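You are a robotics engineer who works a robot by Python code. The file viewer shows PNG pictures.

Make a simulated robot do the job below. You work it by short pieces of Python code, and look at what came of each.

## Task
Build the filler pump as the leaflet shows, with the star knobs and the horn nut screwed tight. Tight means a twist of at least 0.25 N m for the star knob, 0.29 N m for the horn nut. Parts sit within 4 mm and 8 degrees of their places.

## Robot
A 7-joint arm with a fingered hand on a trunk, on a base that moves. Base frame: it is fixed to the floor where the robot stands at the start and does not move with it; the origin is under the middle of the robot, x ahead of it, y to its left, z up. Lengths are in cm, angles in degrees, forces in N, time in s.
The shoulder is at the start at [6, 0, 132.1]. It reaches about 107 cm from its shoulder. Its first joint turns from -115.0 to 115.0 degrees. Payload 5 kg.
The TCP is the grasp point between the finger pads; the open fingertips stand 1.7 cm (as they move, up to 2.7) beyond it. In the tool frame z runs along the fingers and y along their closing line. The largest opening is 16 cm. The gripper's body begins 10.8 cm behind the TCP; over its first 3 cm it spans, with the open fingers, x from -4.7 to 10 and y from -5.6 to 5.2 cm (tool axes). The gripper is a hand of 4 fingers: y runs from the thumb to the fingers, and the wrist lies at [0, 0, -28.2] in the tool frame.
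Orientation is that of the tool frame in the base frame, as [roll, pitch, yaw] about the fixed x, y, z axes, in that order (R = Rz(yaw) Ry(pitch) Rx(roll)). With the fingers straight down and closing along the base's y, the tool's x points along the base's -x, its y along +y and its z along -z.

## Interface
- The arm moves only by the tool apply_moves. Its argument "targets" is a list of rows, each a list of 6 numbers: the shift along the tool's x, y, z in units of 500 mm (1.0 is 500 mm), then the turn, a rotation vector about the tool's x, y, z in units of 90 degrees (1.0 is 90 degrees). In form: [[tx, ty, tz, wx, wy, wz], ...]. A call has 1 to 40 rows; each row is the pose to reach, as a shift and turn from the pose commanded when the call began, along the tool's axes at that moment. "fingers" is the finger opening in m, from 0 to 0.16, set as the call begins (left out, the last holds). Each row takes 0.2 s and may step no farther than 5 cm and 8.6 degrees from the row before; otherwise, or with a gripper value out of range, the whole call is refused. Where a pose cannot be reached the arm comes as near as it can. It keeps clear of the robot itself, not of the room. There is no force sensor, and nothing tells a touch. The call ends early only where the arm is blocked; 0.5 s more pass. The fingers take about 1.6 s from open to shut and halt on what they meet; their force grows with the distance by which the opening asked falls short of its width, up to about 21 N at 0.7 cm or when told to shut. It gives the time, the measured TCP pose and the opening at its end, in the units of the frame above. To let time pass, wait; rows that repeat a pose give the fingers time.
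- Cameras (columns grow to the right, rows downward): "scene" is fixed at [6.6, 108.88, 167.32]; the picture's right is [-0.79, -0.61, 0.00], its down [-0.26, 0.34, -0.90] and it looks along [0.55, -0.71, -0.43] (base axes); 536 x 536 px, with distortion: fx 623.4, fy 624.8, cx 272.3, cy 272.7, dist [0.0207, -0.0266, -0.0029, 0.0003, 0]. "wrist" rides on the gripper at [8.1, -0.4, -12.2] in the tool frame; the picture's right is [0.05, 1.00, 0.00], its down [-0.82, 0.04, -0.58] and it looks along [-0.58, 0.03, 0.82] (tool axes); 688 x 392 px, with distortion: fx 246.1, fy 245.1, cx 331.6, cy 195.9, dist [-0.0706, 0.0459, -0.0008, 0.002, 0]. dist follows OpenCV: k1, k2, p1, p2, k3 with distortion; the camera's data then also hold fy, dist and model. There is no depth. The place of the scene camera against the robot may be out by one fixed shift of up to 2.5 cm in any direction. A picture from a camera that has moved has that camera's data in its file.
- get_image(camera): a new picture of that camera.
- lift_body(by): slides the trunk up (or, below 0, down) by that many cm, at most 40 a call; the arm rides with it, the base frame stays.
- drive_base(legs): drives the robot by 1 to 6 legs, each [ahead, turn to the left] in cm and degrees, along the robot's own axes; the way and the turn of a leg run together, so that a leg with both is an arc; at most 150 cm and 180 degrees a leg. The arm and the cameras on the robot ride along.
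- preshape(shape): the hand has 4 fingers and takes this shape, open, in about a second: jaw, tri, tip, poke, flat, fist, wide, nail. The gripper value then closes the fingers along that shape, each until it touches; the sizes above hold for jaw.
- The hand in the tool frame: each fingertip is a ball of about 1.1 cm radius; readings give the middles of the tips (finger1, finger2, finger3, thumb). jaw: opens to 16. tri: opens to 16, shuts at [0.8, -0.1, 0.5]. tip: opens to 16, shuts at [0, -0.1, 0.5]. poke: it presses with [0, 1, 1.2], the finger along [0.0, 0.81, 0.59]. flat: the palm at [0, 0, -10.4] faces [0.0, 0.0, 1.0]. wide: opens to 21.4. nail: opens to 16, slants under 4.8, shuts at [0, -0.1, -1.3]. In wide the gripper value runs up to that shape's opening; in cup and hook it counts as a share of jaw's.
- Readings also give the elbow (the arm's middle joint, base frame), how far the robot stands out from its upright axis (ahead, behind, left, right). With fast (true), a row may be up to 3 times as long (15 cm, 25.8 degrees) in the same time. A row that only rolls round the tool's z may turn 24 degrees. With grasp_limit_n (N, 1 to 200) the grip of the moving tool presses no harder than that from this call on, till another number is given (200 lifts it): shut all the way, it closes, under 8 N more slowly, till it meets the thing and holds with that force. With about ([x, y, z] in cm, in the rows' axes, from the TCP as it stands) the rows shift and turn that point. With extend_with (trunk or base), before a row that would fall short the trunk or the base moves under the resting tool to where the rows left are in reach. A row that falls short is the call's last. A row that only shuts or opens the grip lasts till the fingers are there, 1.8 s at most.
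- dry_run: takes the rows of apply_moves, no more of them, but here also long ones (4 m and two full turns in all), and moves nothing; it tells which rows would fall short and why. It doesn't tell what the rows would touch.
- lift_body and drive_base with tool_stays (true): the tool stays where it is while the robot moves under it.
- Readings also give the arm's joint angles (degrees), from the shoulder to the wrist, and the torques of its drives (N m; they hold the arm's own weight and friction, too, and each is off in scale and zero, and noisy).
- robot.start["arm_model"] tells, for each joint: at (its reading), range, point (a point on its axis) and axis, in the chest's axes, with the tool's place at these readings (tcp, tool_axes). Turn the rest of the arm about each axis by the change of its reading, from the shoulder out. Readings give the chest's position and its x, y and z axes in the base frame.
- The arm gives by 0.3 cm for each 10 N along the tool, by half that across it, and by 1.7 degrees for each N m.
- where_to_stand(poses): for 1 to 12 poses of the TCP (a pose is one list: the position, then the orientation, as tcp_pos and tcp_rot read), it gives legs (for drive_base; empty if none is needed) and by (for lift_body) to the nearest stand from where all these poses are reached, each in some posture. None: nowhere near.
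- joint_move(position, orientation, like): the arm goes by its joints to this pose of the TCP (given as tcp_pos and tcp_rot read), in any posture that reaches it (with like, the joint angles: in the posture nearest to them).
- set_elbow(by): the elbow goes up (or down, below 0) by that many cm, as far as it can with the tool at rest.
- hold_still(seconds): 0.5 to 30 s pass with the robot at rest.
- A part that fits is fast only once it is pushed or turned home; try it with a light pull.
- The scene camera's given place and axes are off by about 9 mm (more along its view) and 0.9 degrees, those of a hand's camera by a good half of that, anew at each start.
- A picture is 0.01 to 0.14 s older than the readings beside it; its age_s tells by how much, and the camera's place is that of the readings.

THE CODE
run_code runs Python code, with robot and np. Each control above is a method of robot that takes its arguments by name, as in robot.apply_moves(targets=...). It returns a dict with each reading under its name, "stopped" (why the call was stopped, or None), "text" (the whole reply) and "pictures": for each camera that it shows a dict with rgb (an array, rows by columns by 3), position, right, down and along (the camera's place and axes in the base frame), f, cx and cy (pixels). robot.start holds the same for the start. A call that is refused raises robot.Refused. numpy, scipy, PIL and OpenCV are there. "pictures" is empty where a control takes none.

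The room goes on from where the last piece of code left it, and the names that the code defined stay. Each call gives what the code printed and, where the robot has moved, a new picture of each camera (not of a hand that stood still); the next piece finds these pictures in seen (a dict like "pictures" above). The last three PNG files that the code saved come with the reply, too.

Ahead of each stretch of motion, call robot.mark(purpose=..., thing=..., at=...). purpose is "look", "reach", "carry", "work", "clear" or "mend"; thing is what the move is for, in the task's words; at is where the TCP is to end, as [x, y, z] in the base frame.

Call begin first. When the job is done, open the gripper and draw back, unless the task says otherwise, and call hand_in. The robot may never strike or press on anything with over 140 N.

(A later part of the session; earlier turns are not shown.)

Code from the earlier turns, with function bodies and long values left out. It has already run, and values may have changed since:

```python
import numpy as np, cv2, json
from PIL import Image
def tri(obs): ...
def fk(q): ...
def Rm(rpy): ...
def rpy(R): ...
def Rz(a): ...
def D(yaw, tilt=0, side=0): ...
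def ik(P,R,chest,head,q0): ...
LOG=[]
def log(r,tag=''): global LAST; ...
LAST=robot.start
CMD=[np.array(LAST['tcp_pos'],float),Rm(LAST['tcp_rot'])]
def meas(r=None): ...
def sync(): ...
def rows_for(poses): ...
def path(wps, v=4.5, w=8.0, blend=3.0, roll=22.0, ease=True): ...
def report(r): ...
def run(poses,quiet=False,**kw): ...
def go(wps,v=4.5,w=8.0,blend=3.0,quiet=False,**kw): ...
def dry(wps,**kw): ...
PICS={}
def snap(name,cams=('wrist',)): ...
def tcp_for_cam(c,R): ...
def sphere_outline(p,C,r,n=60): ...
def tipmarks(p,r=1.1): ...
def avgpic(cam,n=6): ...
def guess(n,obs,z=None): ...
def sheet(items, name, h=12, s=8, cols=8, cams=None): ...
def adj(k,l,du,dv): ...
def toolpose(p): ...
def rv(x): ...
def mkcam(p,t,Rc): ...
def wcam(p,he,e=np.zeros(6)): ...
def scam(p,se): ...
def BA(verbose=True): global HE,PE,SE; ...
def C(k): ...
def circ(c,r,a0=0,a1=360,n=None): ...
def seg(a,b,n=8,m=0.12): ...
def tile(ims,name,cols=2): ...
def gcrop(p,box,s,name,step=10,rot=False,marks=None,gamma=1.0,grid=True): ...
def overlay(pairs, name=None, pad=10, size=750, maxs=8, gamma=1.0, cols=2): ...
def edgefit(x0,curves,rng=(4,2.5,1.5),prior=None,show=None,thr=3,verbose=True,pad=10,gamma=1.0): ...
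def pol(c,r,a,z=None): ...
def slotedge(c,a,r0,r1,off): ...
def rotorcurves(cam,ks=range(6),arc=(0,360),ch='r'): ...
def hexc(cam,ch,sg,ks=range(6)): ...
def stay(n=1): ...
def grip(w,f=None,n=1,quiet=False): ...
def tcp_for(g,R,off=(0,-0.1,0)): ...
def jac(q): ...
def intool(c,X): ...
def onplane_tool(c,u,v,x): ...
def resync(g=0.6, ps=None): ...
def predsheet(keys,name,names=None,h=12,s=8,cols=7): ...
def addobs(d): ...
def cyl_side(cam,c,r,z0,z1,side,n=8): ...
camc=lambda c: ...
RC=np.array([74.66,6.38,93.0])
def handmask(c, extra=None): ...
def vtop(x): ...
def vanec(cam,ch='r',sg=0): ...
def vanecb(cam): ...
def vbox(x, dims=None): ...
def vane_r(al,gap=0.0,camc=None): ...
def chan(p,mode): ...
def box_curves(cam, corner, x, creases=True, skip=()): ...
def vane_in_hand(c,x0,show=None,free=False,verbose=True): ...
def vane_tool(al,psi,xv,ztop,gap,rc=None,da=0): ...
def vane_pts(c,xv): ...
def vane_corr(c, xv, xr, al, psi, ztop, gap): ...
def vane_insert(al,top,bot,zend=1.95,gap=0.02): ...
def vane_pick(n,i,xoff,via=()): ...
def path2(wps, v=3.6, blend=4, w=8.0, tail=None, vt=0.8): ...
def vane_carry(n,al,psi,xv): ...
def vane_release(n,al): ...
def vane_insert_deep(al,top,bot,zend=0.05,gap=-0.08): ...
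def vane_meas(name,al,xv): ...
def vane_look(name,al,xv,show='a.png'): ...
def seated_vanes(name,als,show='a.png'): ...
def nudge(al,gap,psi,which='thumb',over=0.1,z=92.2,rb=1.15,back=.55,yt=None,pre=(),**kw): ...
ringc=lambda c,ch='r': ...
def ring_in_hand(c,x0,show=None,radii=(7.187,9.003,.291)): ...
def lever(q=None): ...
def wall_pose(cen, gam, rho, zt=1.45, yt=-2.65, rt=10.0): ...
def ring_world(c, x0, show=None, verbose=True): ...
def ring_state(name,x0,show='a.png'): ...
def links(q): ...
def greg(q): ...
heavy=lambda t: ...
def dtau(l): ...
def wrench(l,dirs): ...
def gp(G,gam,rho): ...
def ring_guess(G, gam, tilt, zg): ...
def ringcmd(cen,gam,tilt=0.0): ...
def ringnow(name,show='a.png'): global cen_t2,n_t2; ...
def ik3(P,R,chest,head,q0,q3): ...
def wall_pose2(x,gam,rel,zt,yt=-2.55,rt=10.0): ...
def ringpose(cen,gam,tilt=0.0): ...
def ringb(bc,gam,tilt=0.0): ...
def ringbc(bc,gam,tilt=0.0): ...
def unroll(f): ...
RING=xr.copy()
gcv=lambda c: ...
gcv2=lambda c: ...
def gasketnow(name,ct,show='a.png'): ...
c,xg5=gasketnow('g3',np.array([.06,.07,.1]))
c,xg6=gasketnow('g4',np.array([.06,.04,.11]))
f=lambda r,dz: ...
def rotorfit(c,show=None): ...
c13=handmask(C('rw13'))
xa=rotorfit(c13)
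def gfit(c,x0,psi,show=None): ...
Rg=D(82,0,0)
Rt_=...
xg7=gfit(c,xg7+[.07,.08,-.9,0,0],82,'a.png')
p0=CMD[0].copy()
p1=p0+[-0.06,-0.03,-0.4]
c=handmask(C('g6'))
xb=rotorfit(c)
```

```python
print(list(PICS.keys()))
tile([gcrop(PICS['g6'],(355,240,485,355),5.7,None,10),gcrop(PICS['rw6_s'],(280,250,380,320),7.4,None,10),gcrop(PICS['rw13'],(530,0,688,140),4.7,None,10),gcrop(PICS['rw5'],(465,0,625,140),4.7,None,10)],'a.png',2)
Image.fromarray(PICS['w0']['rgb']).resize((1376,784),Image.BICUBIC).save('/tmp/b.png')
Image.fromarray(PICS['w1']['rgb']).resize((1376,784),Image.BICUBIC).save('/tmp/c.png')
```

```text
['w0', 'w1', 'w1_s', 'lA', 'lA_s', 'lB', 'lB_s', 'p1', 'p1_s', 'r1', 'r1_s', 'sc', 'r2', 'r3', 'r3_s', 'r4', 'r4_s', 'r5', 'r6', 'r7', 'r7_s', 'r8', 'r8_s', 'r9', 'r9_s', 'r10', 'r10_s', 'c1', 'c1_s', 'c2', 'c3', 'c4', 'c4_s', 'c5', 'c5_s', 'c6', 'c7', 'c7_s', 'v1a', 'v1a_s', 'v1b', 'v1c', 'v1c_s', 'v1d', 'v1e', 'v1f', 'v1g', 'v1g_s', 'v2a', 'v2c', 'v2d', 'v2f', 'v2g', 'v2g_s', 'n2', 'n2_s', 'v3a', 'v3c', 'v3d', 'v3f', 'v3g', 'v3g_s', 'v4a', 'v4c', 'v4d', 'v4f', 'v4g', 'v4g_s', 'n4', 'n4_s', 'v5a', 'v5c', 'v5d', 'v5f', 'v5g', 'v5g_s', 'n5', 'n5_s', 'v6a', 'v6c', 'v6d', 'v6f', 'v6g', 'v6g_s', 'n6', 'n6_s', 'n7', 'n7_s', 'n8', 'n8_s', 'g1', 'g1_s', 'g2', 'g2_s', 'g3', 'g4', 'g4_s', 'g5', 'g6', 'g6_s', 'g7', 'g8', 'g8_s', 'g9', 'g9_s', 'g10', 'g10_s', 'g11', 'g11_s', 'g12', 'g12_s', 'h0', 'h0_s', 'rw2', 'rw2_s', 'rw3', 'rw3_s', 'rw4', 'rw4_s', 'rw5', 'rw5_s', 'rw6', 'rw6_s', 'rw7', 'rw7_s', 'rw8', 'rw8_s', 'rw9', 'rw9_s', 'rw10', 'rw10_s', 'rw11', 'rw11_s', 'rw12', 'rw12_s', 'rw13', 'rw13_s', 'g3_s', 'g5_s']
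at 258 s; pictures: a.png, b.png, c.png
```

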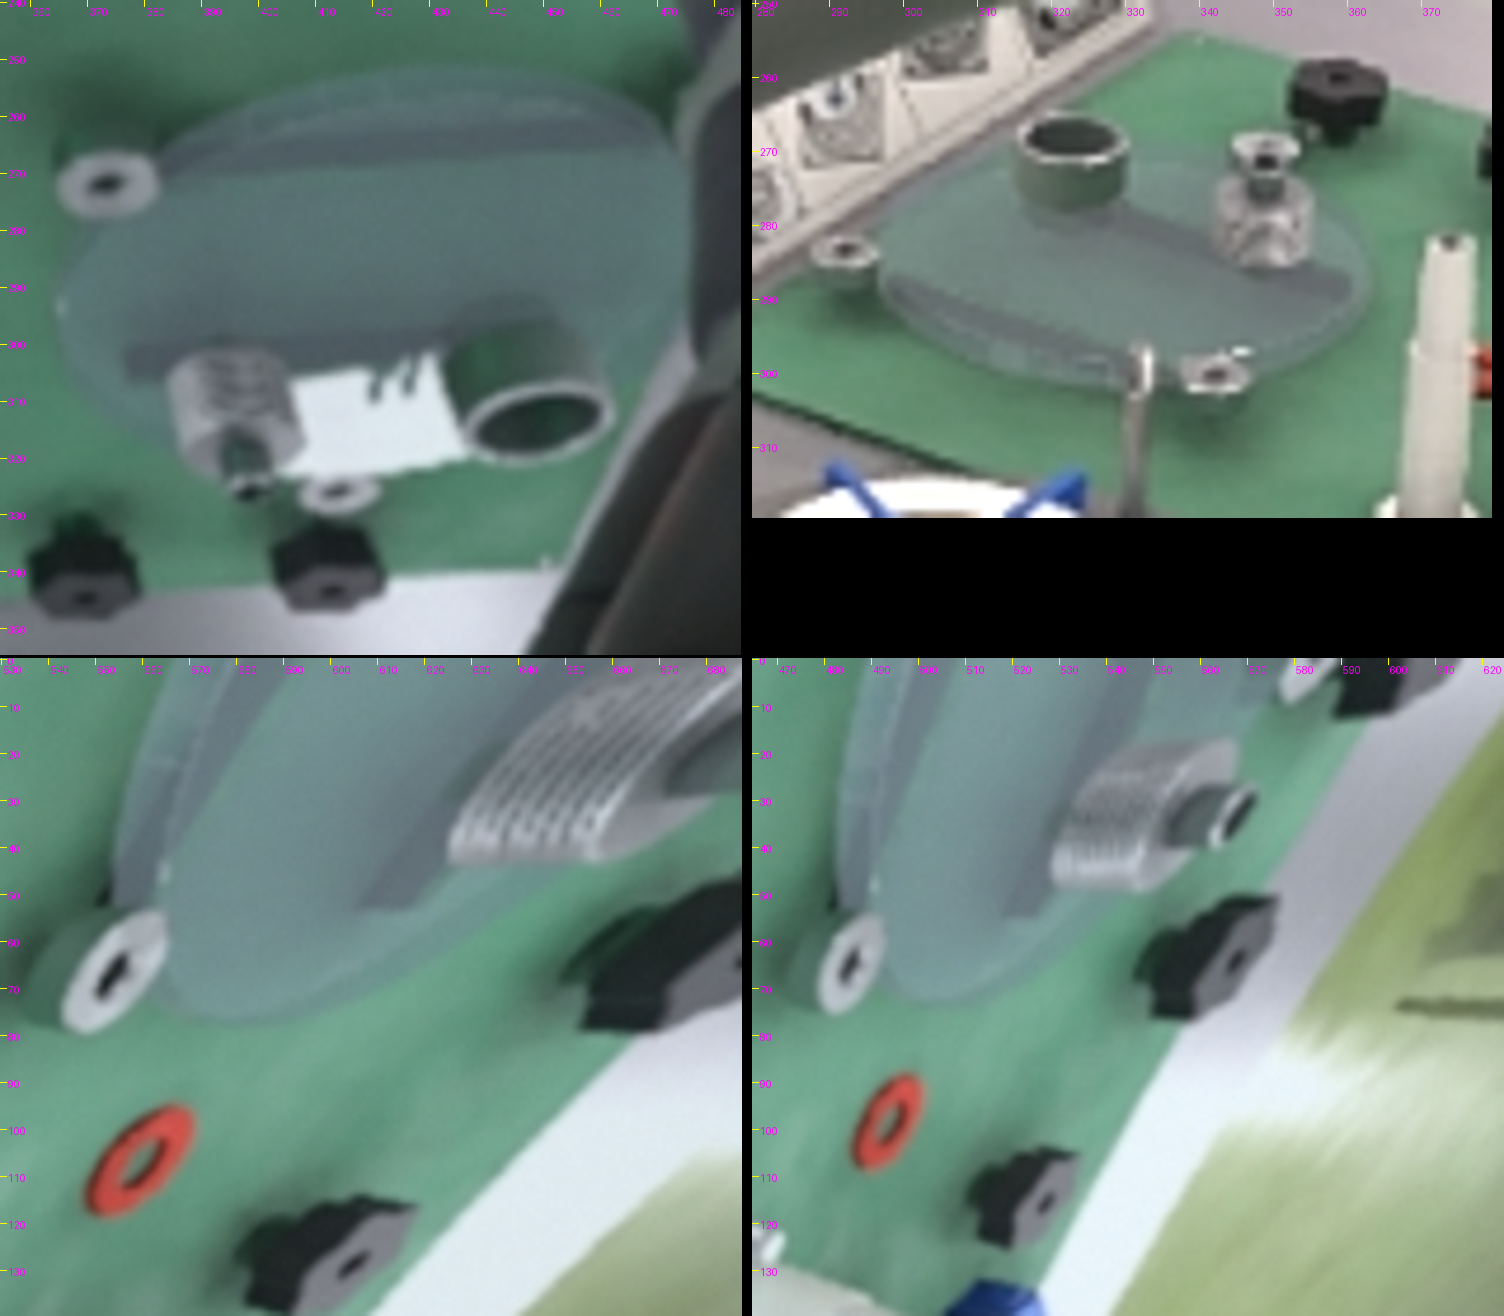

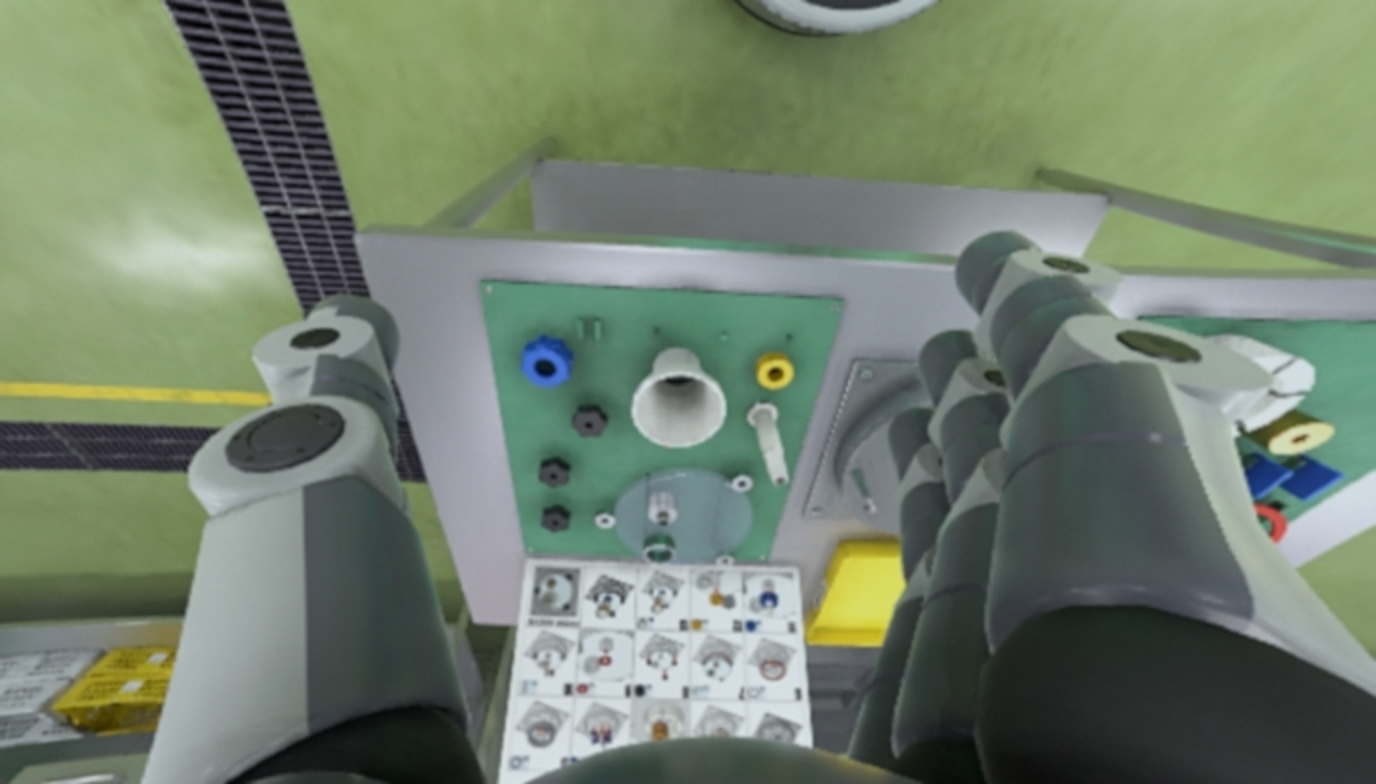

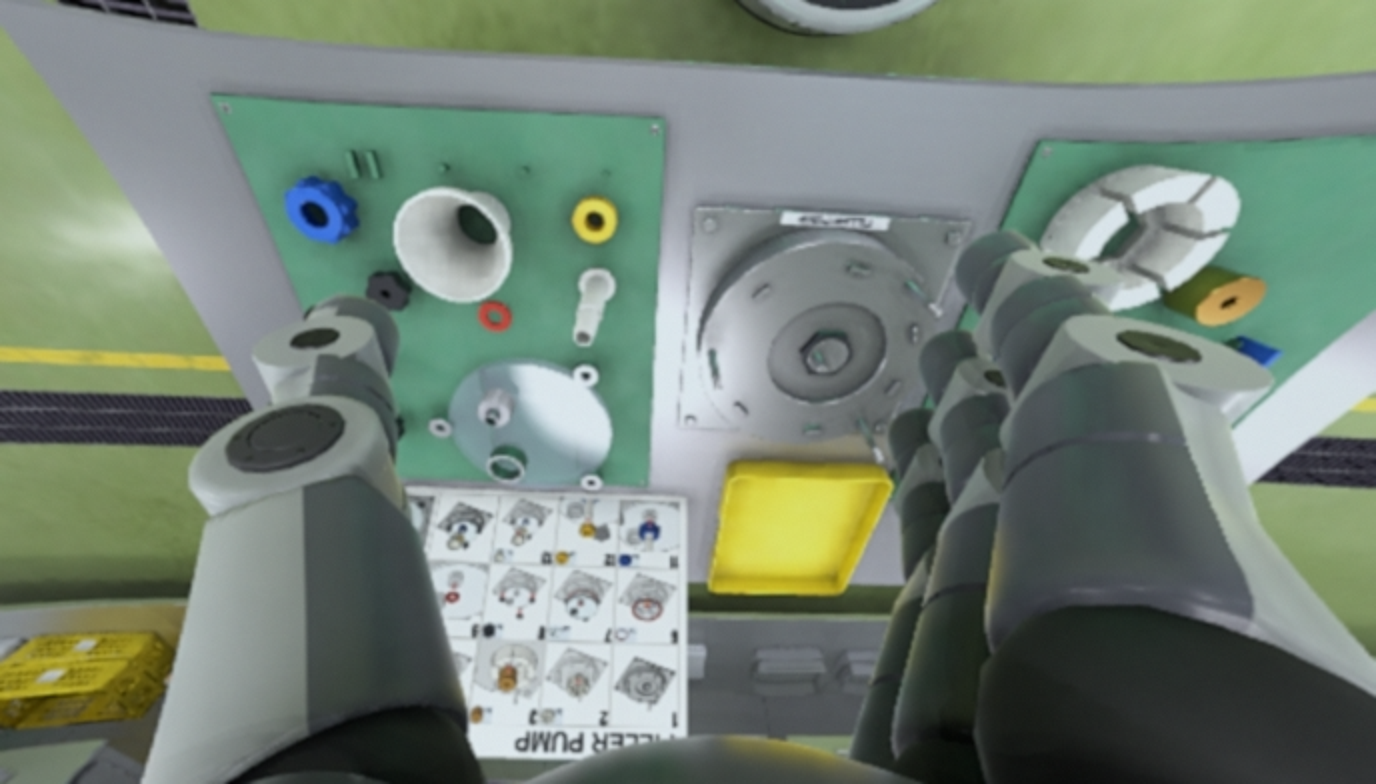

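```python
print([k for k in PE])
G6,S6,W5,W13,W1,W0=C('g6'),C('rw6_s'),C('rw5'),C('rw13'),C('w1'),C('w0')
F={}
F['lugA']=tri([(G6,373.6,271.8),(S6,342.3,300.2),(W5,485.3,65.3),(W13,553.8,66.2),(W1,292.7,187.6)])
F['lugB']=tri([(G6,414,325.7),(W1,220,213.6),(W0,302.3,260)])
F['lugC']=tri([(S6,292.2,283.2),(W1,295.5,241.2),(W0,362.3,280.3)])
F['spig']=tri([(G6,398.5,325.2),(W5,567,33),(W1,246.2,208.6),(S6,349,271.3)])
F['inlet']=tri([(G6,449,314),(S6,322.8,268.3),(W1,253,233.5),(W0,329.7,275.5)])
F['k1']=tri([(W5,523,115.5),(W13,604,128.5),(W0,294.5,211.5),(W1,193.5,146)])
F['k2']=tri([(W5,567.5,64),(G6,369.7,344.3),(W0,277,237)])
F['k3']=tri([(G6,412.7,343.3),(S6,358.8,260),(W0,277.8,260.3)])
for k,v in F.items(): print(k,v[0],np.round(v[1],2))
```

```text
['c1', 'lA', 'lB', 'p1', 'r1', 'r10', 'r2', 'r4', 'r5', 'r7', 'r8', 'r9', 'w0', 'w1']
lugA [ 79.1  -18.06  87.89] [0.03 0.07 0.11 0.13 0.05]
lugB [ 87.08 -35.29  87.95] [0.06 0.04 0.04]
lugC [ 95.18 -18.07  87.96] [0.03 0.04 0.01]
spig [ 82.76 -27.57  91.41] [0.05 0.09 0.22 0.12]
inlet [ 91.29 -27.75  89.82] [0.23 0.11 0.07 0.27]
k1 [ 70.26 -36.8   87.96] [0.3  0.26 0.05 0.02]
k2 [ 78.67 -41.45  88.27] [0.1 0.1 0.2]
k3 [ 87.5  -41.87  88.26] [0.15 0.13 0.21]
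at 258 s; pictures: none, as the robot has not moved
```

```python
robot.mark(purpose='reach',thing='cover',at=[87.1,-23,94])
r=log(robot.drive_base(legs=[[0,-95],[29,0],[4,95.5]],tool_stays=True));print(r['text']);sync()
snap('d1',('wrist','scene'));c=handmask(C('d1'));xb=rotorfit(c,'a.png')
```

```text
time: 273.5
tcp_pos: [74.73, 5.12, 98.67]
tcp_rot: [179.7, -0.3, 82.1]
gripper_width: 19.08
shape: wide
fingertips: [[3.02, 10.5, -0.28], [-0.04, 10.55, -0.35], [-2.98, 10.56, -0.3], [0.03, -10.84, -0.61]]
joint angles: [-103.0, 31.9, -15.6, 85.9, -11.4, 74.5, -23.6]
joint torques: [0.78, -29.26, -1.43, -12.73, -0.26, -0.23, -0.02]
elbow: [38.23, 11.31, 141.09]
trunk travel left (down, up): [-71.0, 28.0]
robot x, y, heading: [15.1, 15.11, -95.9]
stands out: [30.2, 30.2, 72.3, 34.5]
chest position: [15.22, 15.36, 110.06]
chest axes: [[-0.1065, -0.9943, -0.0001], [0.9943, -0.1065, -0.0003], [0.0003, -0.0001, 1.0]]
cut short: leg 2
fit [74.723, 6.365, 93.105, 5.8, 3.79, 29.962, 0.67] n [66, 66, 6, 6, 6, 6, 6, 6, 6, 6, 6, 6, 6, 6] med 0.1
at 273 s; pictures: scene, wrist, a.png
```

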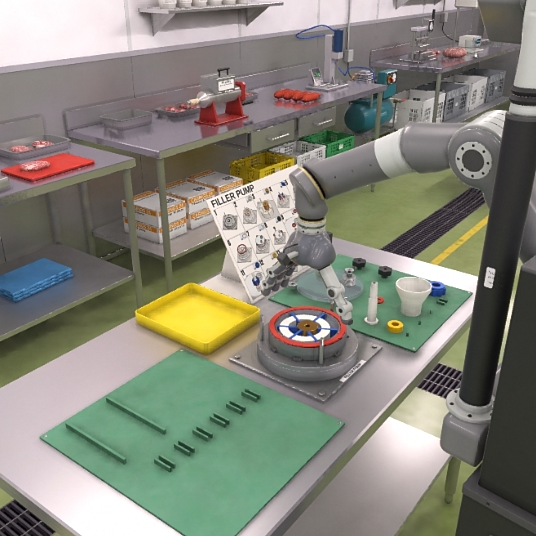

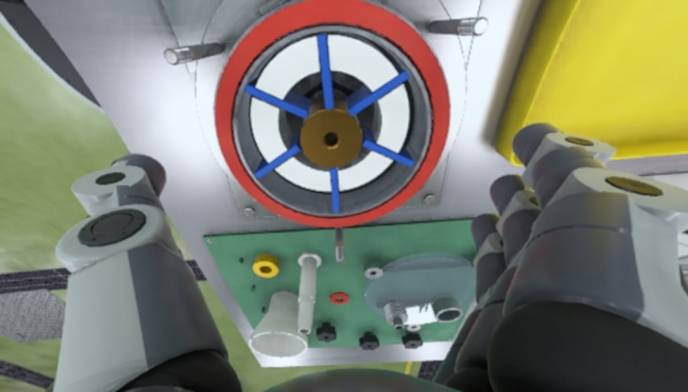

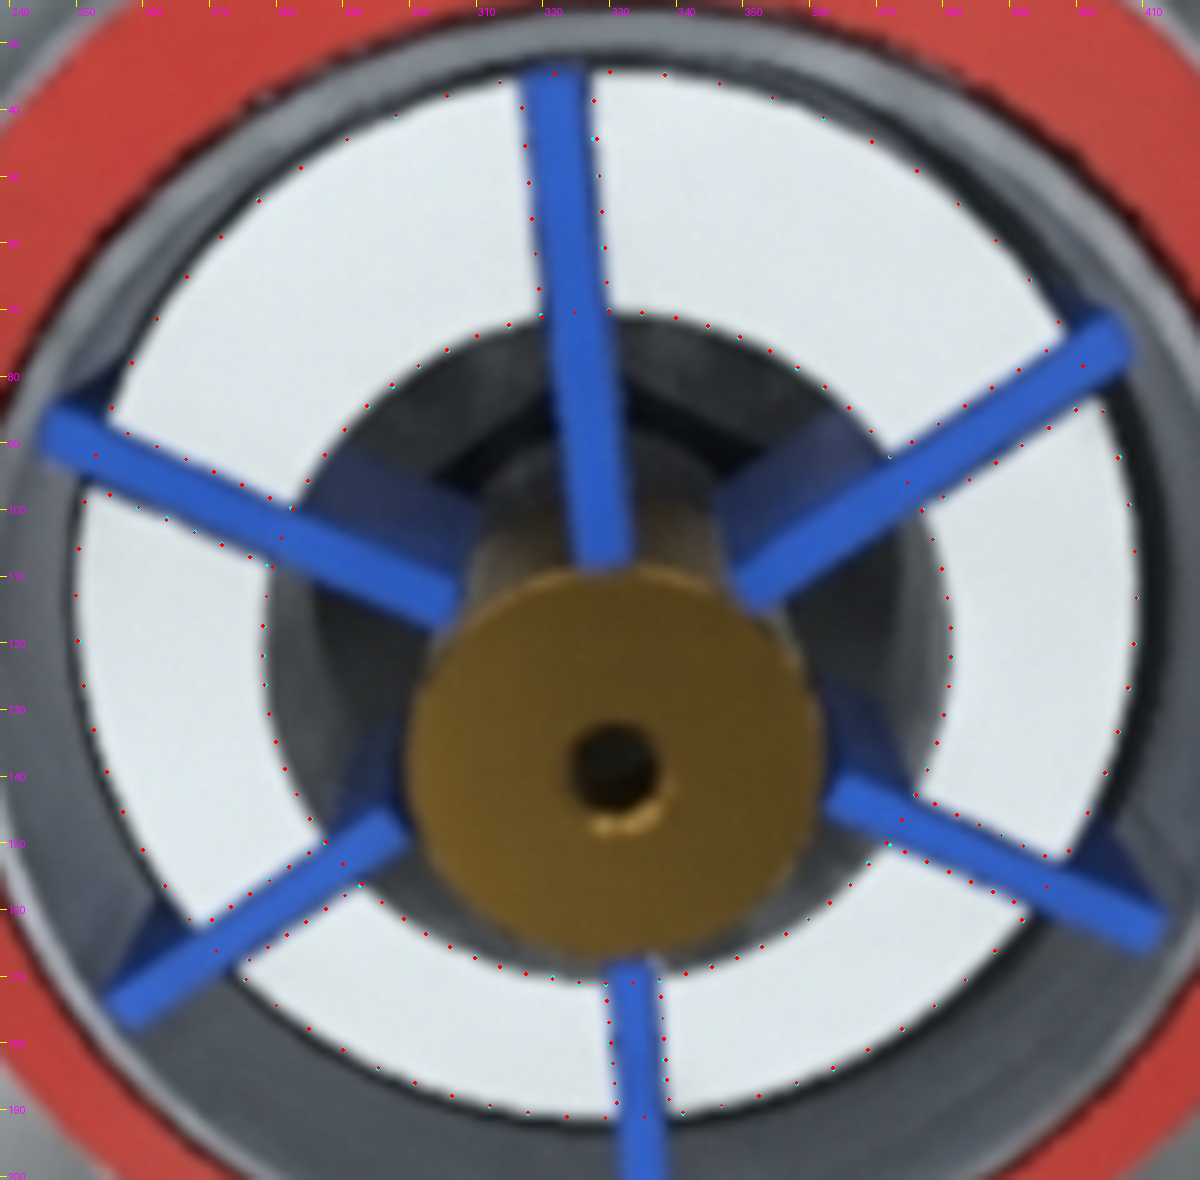

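```python
r=log(robot.drive_base(legs=[[24.5,0]]));print(r['time'],r['robot x, y, heading'],r['tcp_pos'],r['stopped'])
r=log(robot.drive_base(legs=[[4,92]],tool_stays=True));print(r['text']);sync()
snap('d2',('wrist','scene'))
Image.fromarray(PICS['d2']['rgb']).resize((1376,784),Image.BICUBIC).save('/tmp/b.png')
```

```text
275.5 [12.57, -8.66, -96.2] [72.13, -19.19, 98.65] None
time: 289.0
tcp_pos: [72.16, -19.42, 98.61]
tcp_rot: [179.6, -0.3, 82.0]
gripper_width: 19.08
shape: wide
fingertips: [[3.02, 10.5, -0.28], [-0.04, 10.55, -0.35], [-2.98, 10.56, -0.3], [0.03, -10.84, -0.61]]
joint angles: [-34.6, 26.4, -48.2, 104.1, 3.9, 69.7, -38.2]
joint torques: [0.46, -21.49, -4.29, -12.16, -0.38, -0.04, 0.03]
elbow: [39.22, -4.93, 143.54]
trunk travel left (down, up): [-71.0, 28.0]
robot x, y, heading: [14.97, -11.47, -4.2]
stands out: [69.7, 30.2, 34.5, 34.5]
chest position: [14.9, -11.66, 109.96]
chest axes: [[0.9972, -0.0751, -0.0002], [0.0751, 0.9972, 0.0], [0.0002, 0.0, 1.0]]
at 289 s; pictures: scene, wrist, b.png
```

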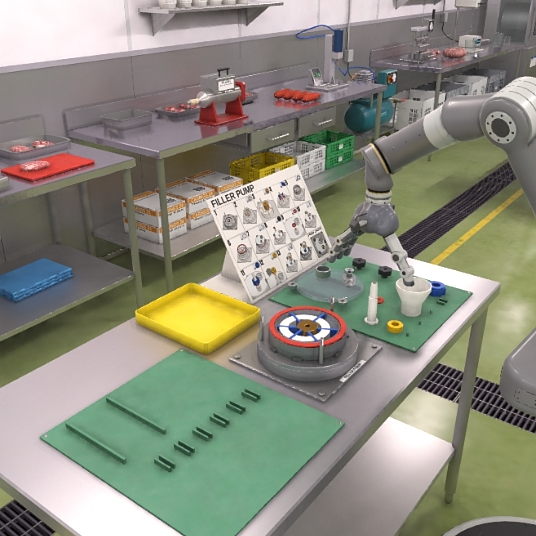

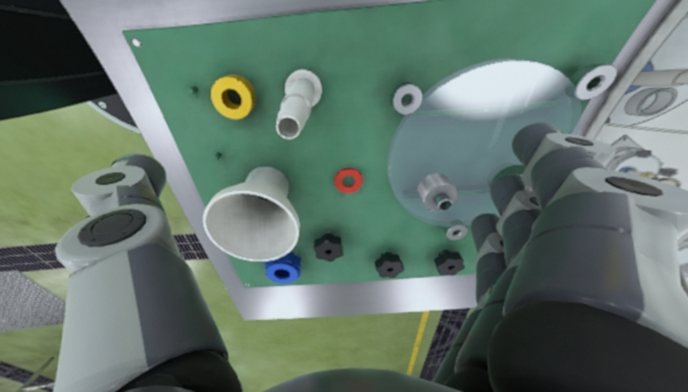

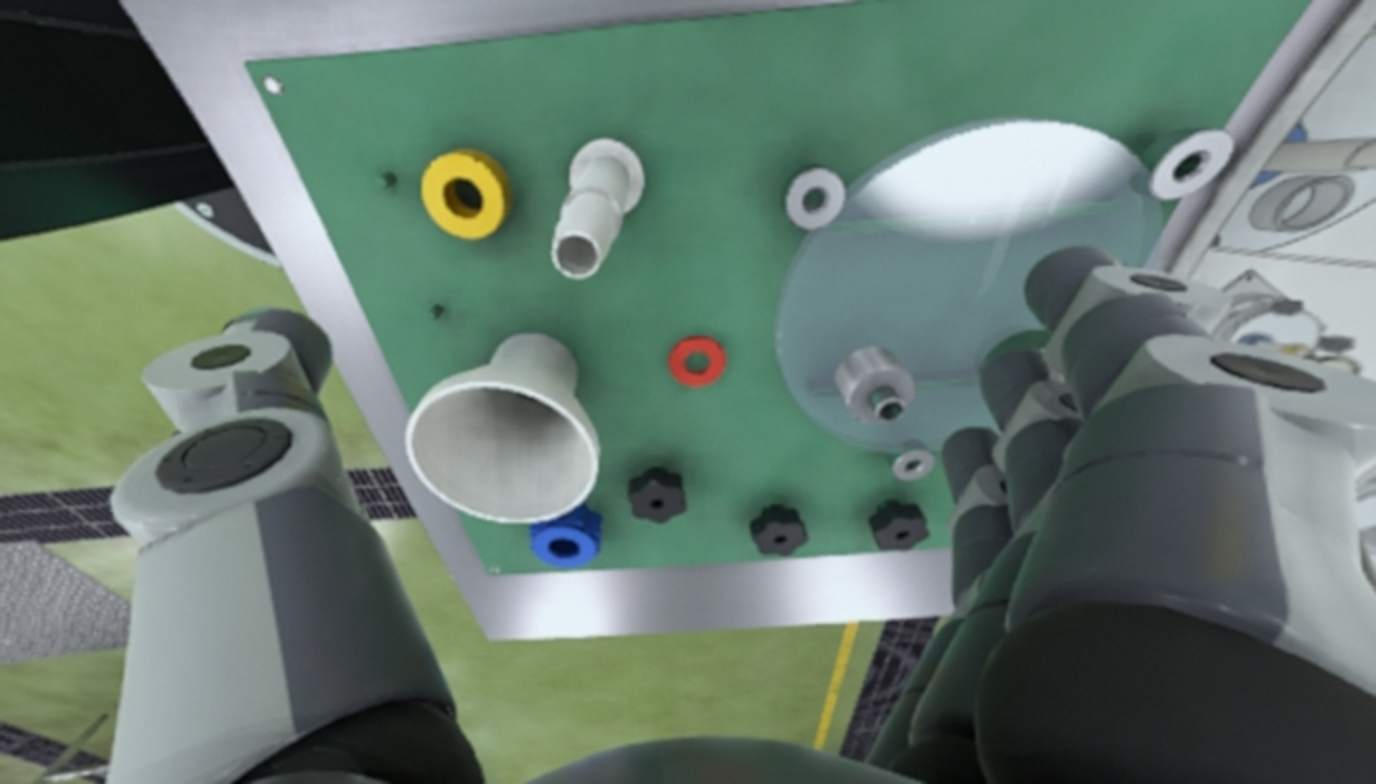

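```python
c=handmask(C('d2'));D2=c
tile([gcrop(c,(385,75,435,125),14,None,5),gcrop(c,(565,55,625,105),12,None,5),gcrop(c,(410,165,480,245),9,None,5),gcrop(c,(310,225,470,285),4.6,None,10)],'a.png',2)
lug=lambda cam:[(cam,lambda x:circ(x[:3],x[3]),'r',-1),(cam,lambda x:circ(x[:3],x[4]),'r',1)]
LG={}
for k in ('lugA','lugB','lugC'):
    cams=[D2]+([G6,W5,W13] if k=='lugA' else [G6,W1] if k=='lugB' else [S6,W1])
    LG[k]=edgefit([*F[k][0],1.4,.55],lug(D2),prior=[1,1,.001,1,1],rng=(3,1.5))
```

```text
fit [79.136, -18.014, 87.889, 1.31, 0.512] n [72, 72] med 0.26
fit [87.093, -35.244, 87.946, 1.324, 0.406] n [59, 72] med 0.18
fit [95.15, -18.05, 87.96, 1.307, 0.436] n [70, 69] med 0.31
at 289 s; pictures: a.png
```

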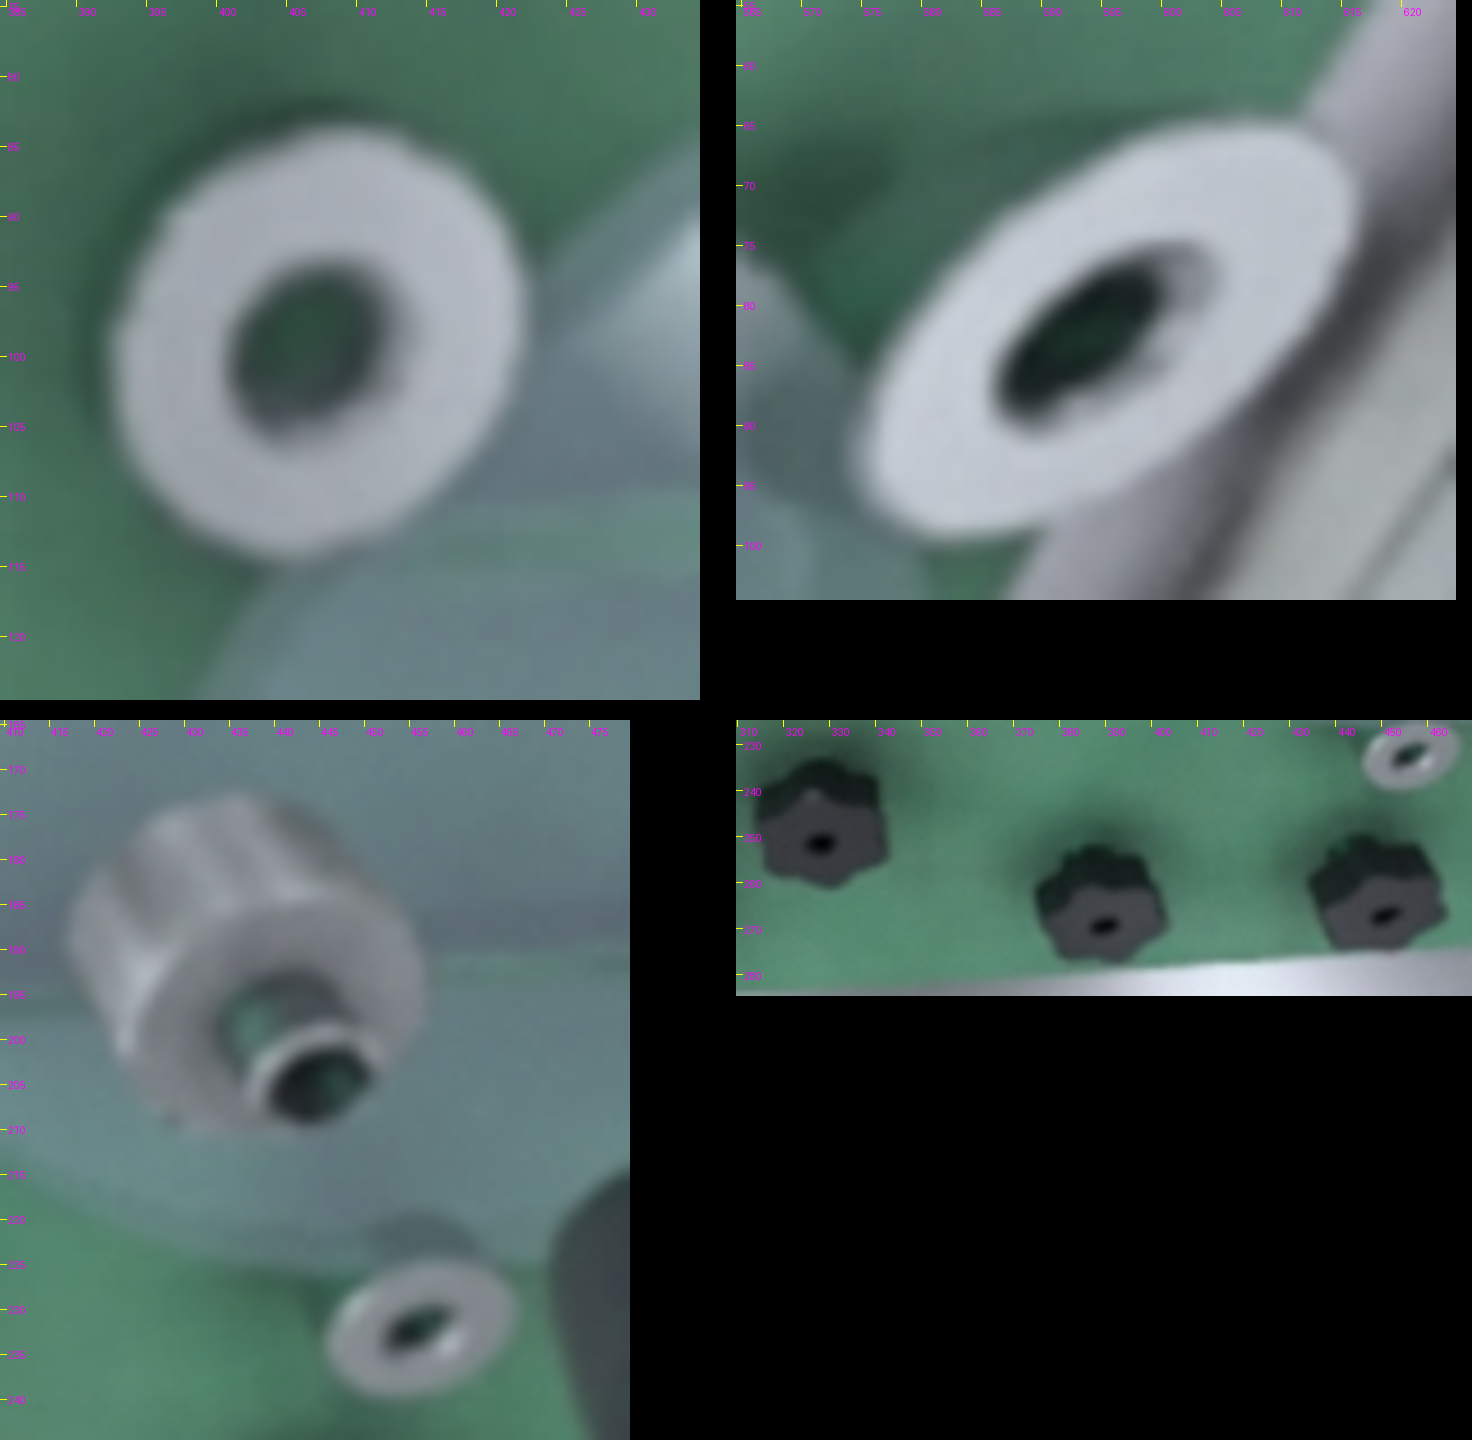

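```python
def cpt(x,r,a,dz=0): return np.array([x[0],x[1],x[2]+dz])+pol([0,0,0],r,a+x[3])
cv=[]
for cam,ks in ((D2,(140,270,40)),(handmask(G6),(140,270)),(handmask(W5),(140,)),(handmask(W13),(140,)),(S6,(140,40)),(handmask(W1),(140,270,40)),(handmask(C('rw12')),(140,))):
    for a in ks: cv.append((cam,lambda x,a=a:circ(cpt(x,x[4],a),x[5],n=24),'r',-1))
xc=edgefit([87.13,-24.77,87.9,0,10.45,1.31],cv,prior=[1,1,1,5,1,1],rng=(2.5,1.5))
ZT=xc[2]
xo=edgefit([82.8,-27.6,90.1,1.6],[(D2,lambda x:circ(x[:3],x[3],n=36),'rg',-1)],prior=[1,1,.01,1],rng=(3,1.5))
M=lambda:[circ([*xc[:2],ZT],9.2,n=120),circ([*xc[:2],ZT-1.2],9.2,n=120),circ([82.78,-27.6,90.1],1.6,n=24),circ([82.78,-27.6,ZT],1.6,n=24),circ([82.78,-27.6,91.4],.7,n=12),circ([91.35,-27.7,89.85],2.15,n=30),circ([91.35,-27.7,ZT],2.15,n=30)]
overlay([(cam,M()) for cam in (D2,G6,S6,W5)],'a.png',pad=8)
```

```text
fit [87.185, -24.816, 87.914, -0.15, 10.529, 1.321] n [24, 20, 24, 24, 16, 24, 24, 23, 24, 20, 24, 24, 23] med 0.29
fit [82.9, -27.732, 90.1, 1.811] n [23] med 0.16
at 289 s; pictures: a.png
```

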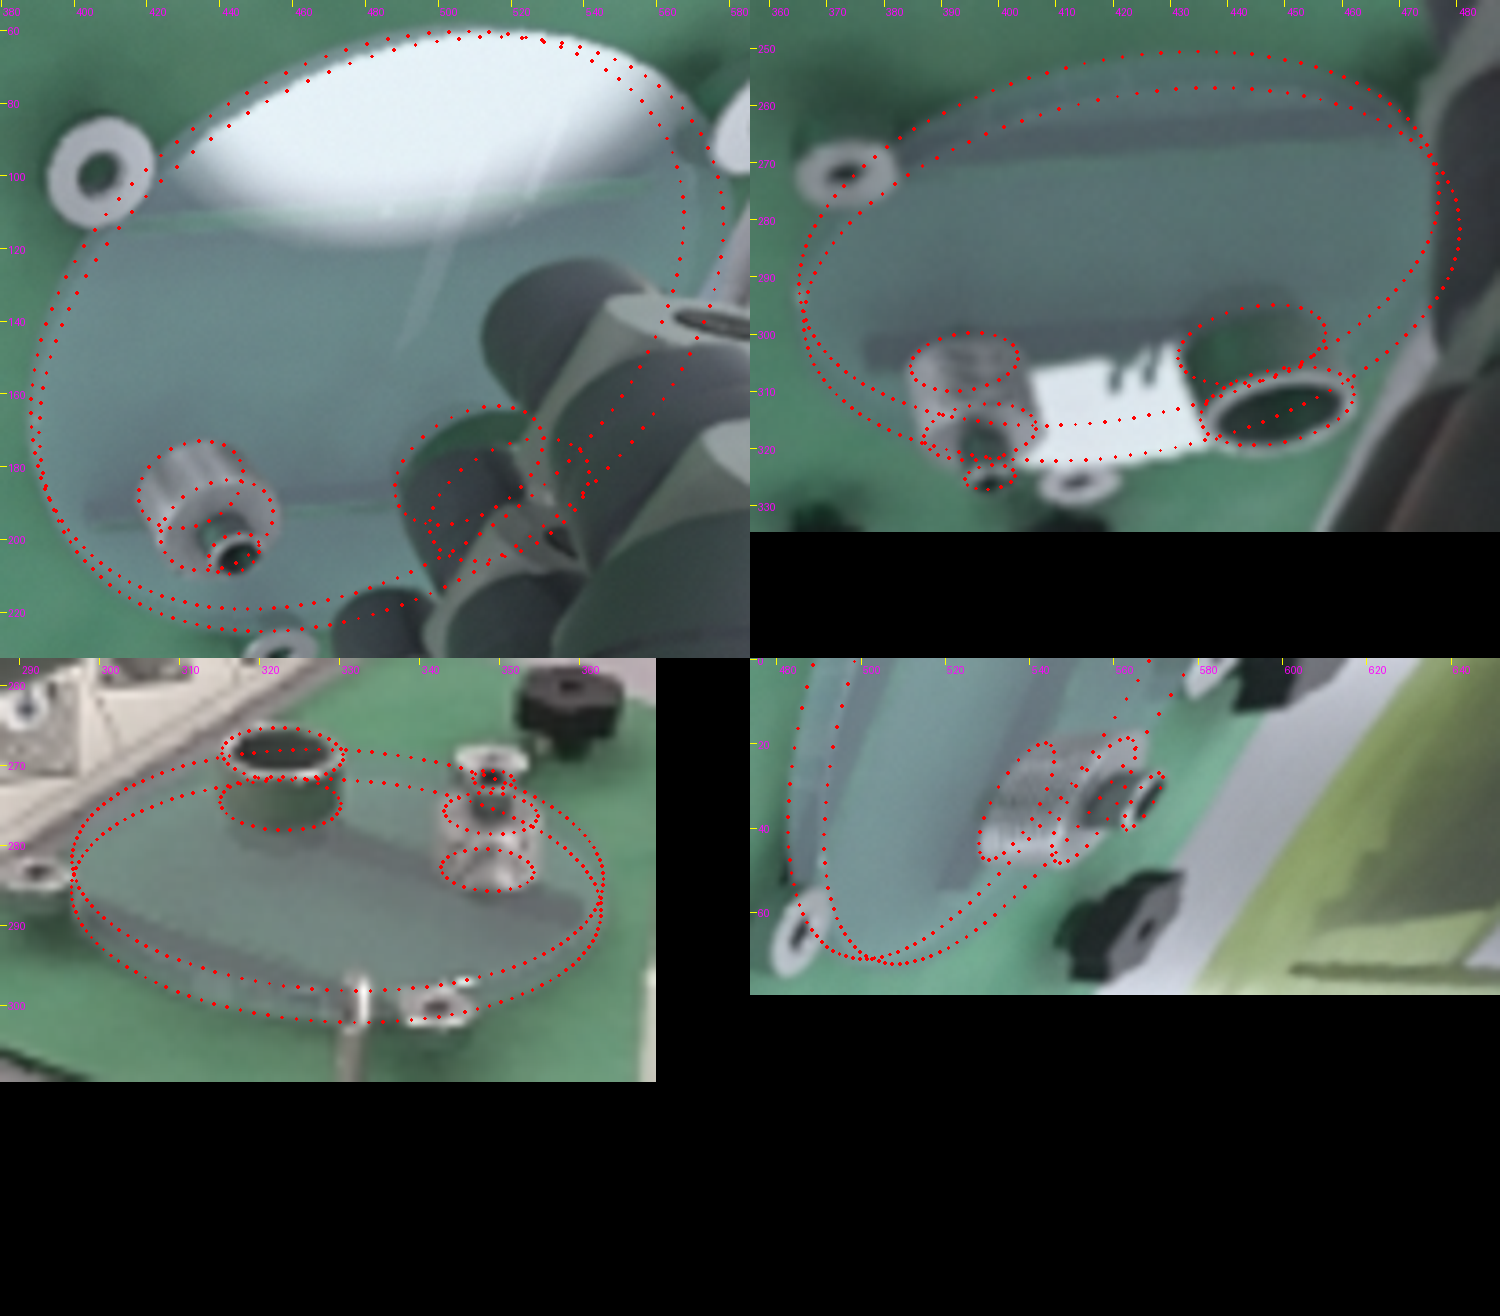

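```python
seen_w=set()
for l in LOG:
    if l.get('shape')=='jaw' and l['gripper_width']>6 and round(l['gripper_width']) not in seen_w:
        seen_w.add(round(l['gripper_width']));print(l['gripper_width'],l['fingertips'])
Rc=wall_pose(np.zeros(3),90,7)[1]
PCV=np.array([87.12,-22.4,(89.35+87.55)/2])-Rc@np.array([0,-0.1,0.7]);print(PCV,Rc@[0,7.9,.8]+PCV,Rc@[0,-8,.6]+PCV)
robot.mark(purpose='reach',thing='cover',at=(PCV+[0,0,3.5]).tolist())
r=log(robot.preshape(shape='jaw'));print(r['fingertips'],r['gripper_width'])
go([(np.array([78,-20.5,100]),D(52)),(PCV+[-1,0,8],wall_pose(np.zeros(3),97,6)[1]),(PCV+[0,0,3.5],Rc)],v=3.6,w=8,blend=3,fingers=0.16)
snap('cv1',('wrist','scene'));c=handmask(C('cv1'))
Image.fromarray(PICS['cv1']['rgb']).resize((1376,784),Image.BICUBIC).save('/tmp/b.png');print(LAST['fingertips'])
```

```text
16.01 [[2.99, 8.97, 0.62], [-0.02, 9.02, 0.59], [-2.99, 9.04, 0.54], [0.04, -9.22, 0.41]]
13.31 [[3.07, 7.86, 0.58], [0.01, 7.73, 0.66], [-3.01, 7.77, 0.65], [0.05, -8.02, 0.45]]
7.47 [[2.97, 0.29, 0.31], [0.0, 5.94, 0.68], [-2.96, 7.16, 0.67], [-0.02, -4.94, 0.39]]
15.46 [[2.97, 8.77, 0.62], [-0.02, 8.82, 0.6], [-2.96, 8.81, 0.63], [0.07, -9.12, 0.35]]
10.71 [[3.02, 5.95, 0.7], [-0.01, 6.59, 0.65], [-3.08, 5.99, 0.63], [0.03, -6.83, 0.52]]
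10.1 [[3.02, 5.73, 0.52], [-0.12, 6.51, 0.57], [-3.01, 5.97, 0.59], [-0.06, -6.79, 0.37]]
[ 87.12 -22.41  89.16] [ 87.12 -30.35  89.33] [ 87.12 -14.55  87.59]
[[2.97, 9.11, 0.62], [-0.04, 9.07, 0.58], [-3.03, 9.04, 0.6], [0.01, -9.33, 0.31]] 15.87
t 292.8 tcp [ 87.12 -22.48  92.59] rot [173.    0.1  -0.2] err [ 0.   -0.07 -0.07] [ 0.   0.1 -0.2] w 15.96 stop None
   q [-30.  60. -62.  73.  21.  86.  33.] tq [  0.23 -32.05 -10.    -8.81  -0.56  -0.39  -0.02] chest [14.89, -11.65, 110.0]
[[2.97, 9.11, 0.62], [-0.04, 9.07, 0.58], [-3.03, 9.04, 0.6], [0.02, -9.38, 0.38]]
at 293 s; pictures: scene, wrist, b.png
```

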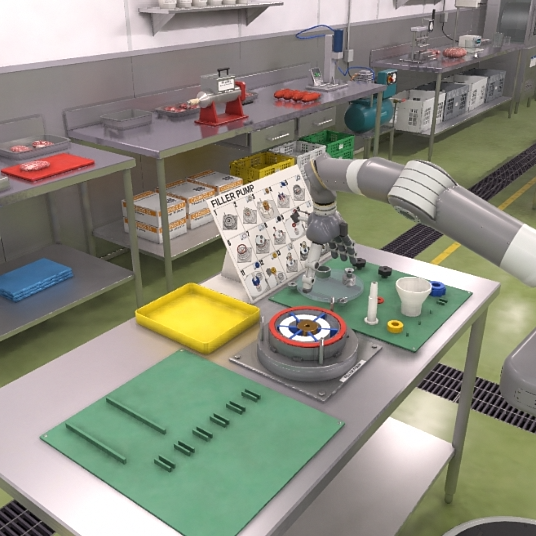

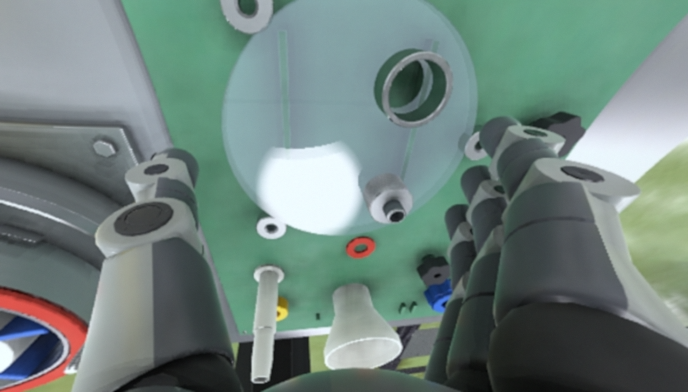

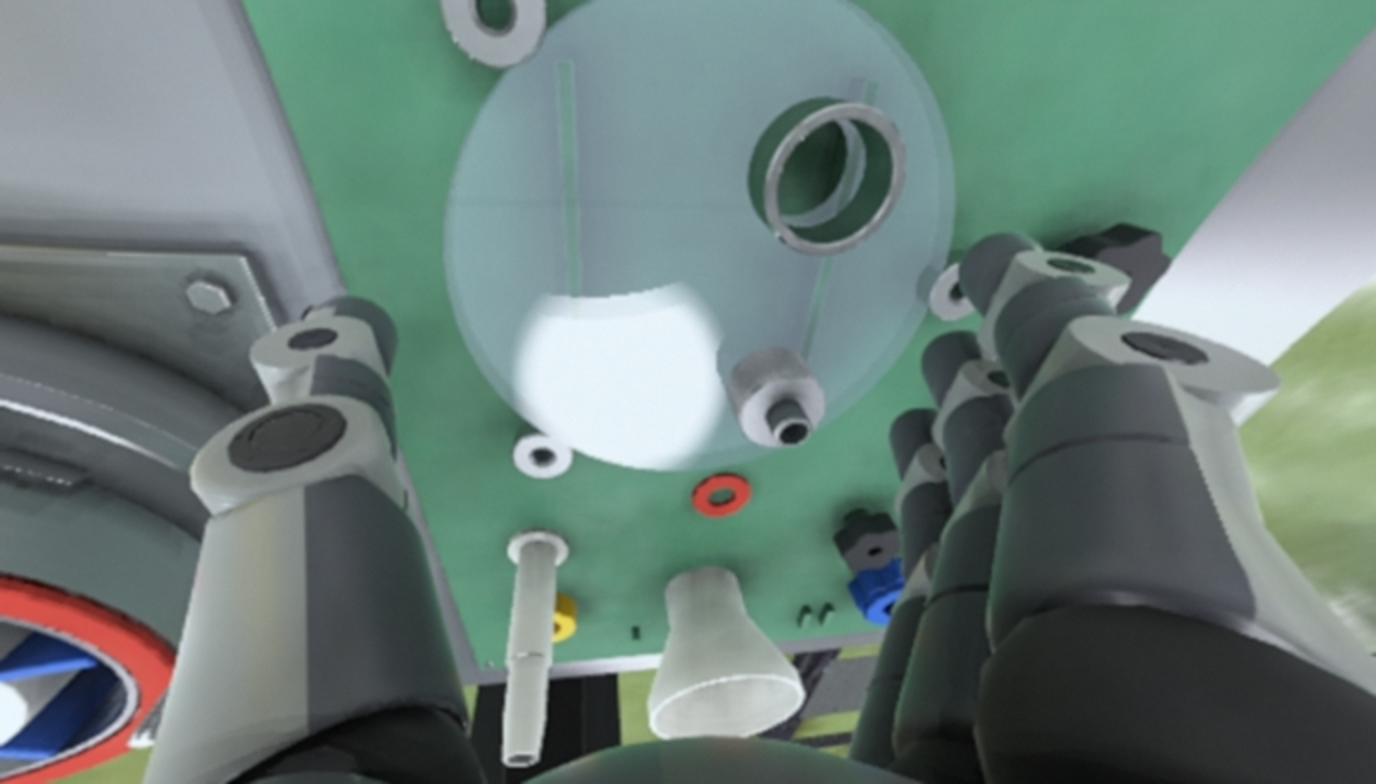

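```python
CV1=c
cvl=lambda cam,ks:[(cam,lambda x,a=a:circ(cpt(x,10.5,a),1.315,n=36),'r',-1) for a in ks]
xc1=edgefit(xc[:4],cvl(c,(140,40,270)),prior=[1,1,1,5],rng=(3,1.5))
xi=edgefit([91.35,-27.7,89.85,2.15,1.85],[(cam,lambda x,i=i:circ(x[:3],x[i],n=36),'r',s) for cam in (c,handmask(G6),S6) for i,s in ((3,-1),(4,1))],prior=[1,1,1,1,1],rng=(3,1.5))
xo=edgefit([82.85,-27.65,90.15,1.68],[(cam,lambda x:circ(x[:3],x[3],*ar),'rg',-1) for cam,ar in ((c,(90,270)),(D2,(200,380)),(handmask(W5),(210,380)))],prior=[1,1,.3,1],rng=(3,1.5))
xs=edgefit([82.8,-27.6,91.4,.55],[(cam,lambda x:circ(x[:3],x[3],n=24),'r',1) for cam in (c,D2,handmask(W5),handmask(G6))],prior=[1,1,1,1],rng=(2.5,1.5))
xp=edgefit([*xc1[:3],9.3],[(c,lambda x:circ(x[:3],x[3],50,130),'b',-1),(c,lambda x:circ(x[:3],x[3],150,260),'b',-1),(c,lambda x:circ(x[:3],x[3],285,340),'b',-1)],prior=[1,1,.001,1],rng=(3,1.5))
overlay([(c,[circ(xi[:3],xi[3]),circ(xi[:3],xi[4]),circ([*xi[:2],xc1[2]],xi[3]),circ(xo[:3],xo[3]),circ(xs[:3],xs[3],n=12),circ(xp[:3],xp[3],n=120)]+[circ(cpt(xc1,10.5,a),1.315,n=24) for a in (40,140,270)])],'a.png')
```

```text
fit [87.275, -24.773, 87.929, -0.094] n [32, 18, 15] med 0.27
fit [91.515, -27.783, 89.856, 2.197, 1.787] n [23, 35, 3, 0, 36, 36] med 0.24
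fit [82.852, -27.685, 90.227, 1.768] n [18, 30, 26] med 0.25
fit [82.864, -27.684, 91.51, 0.521] n [10, 24, 24, 19] med 0.19
fit [87.245, -24.787, 87.929, 9.334] n [16, 20, 10] med 0.12
at 293 s; pictures: a.png
```

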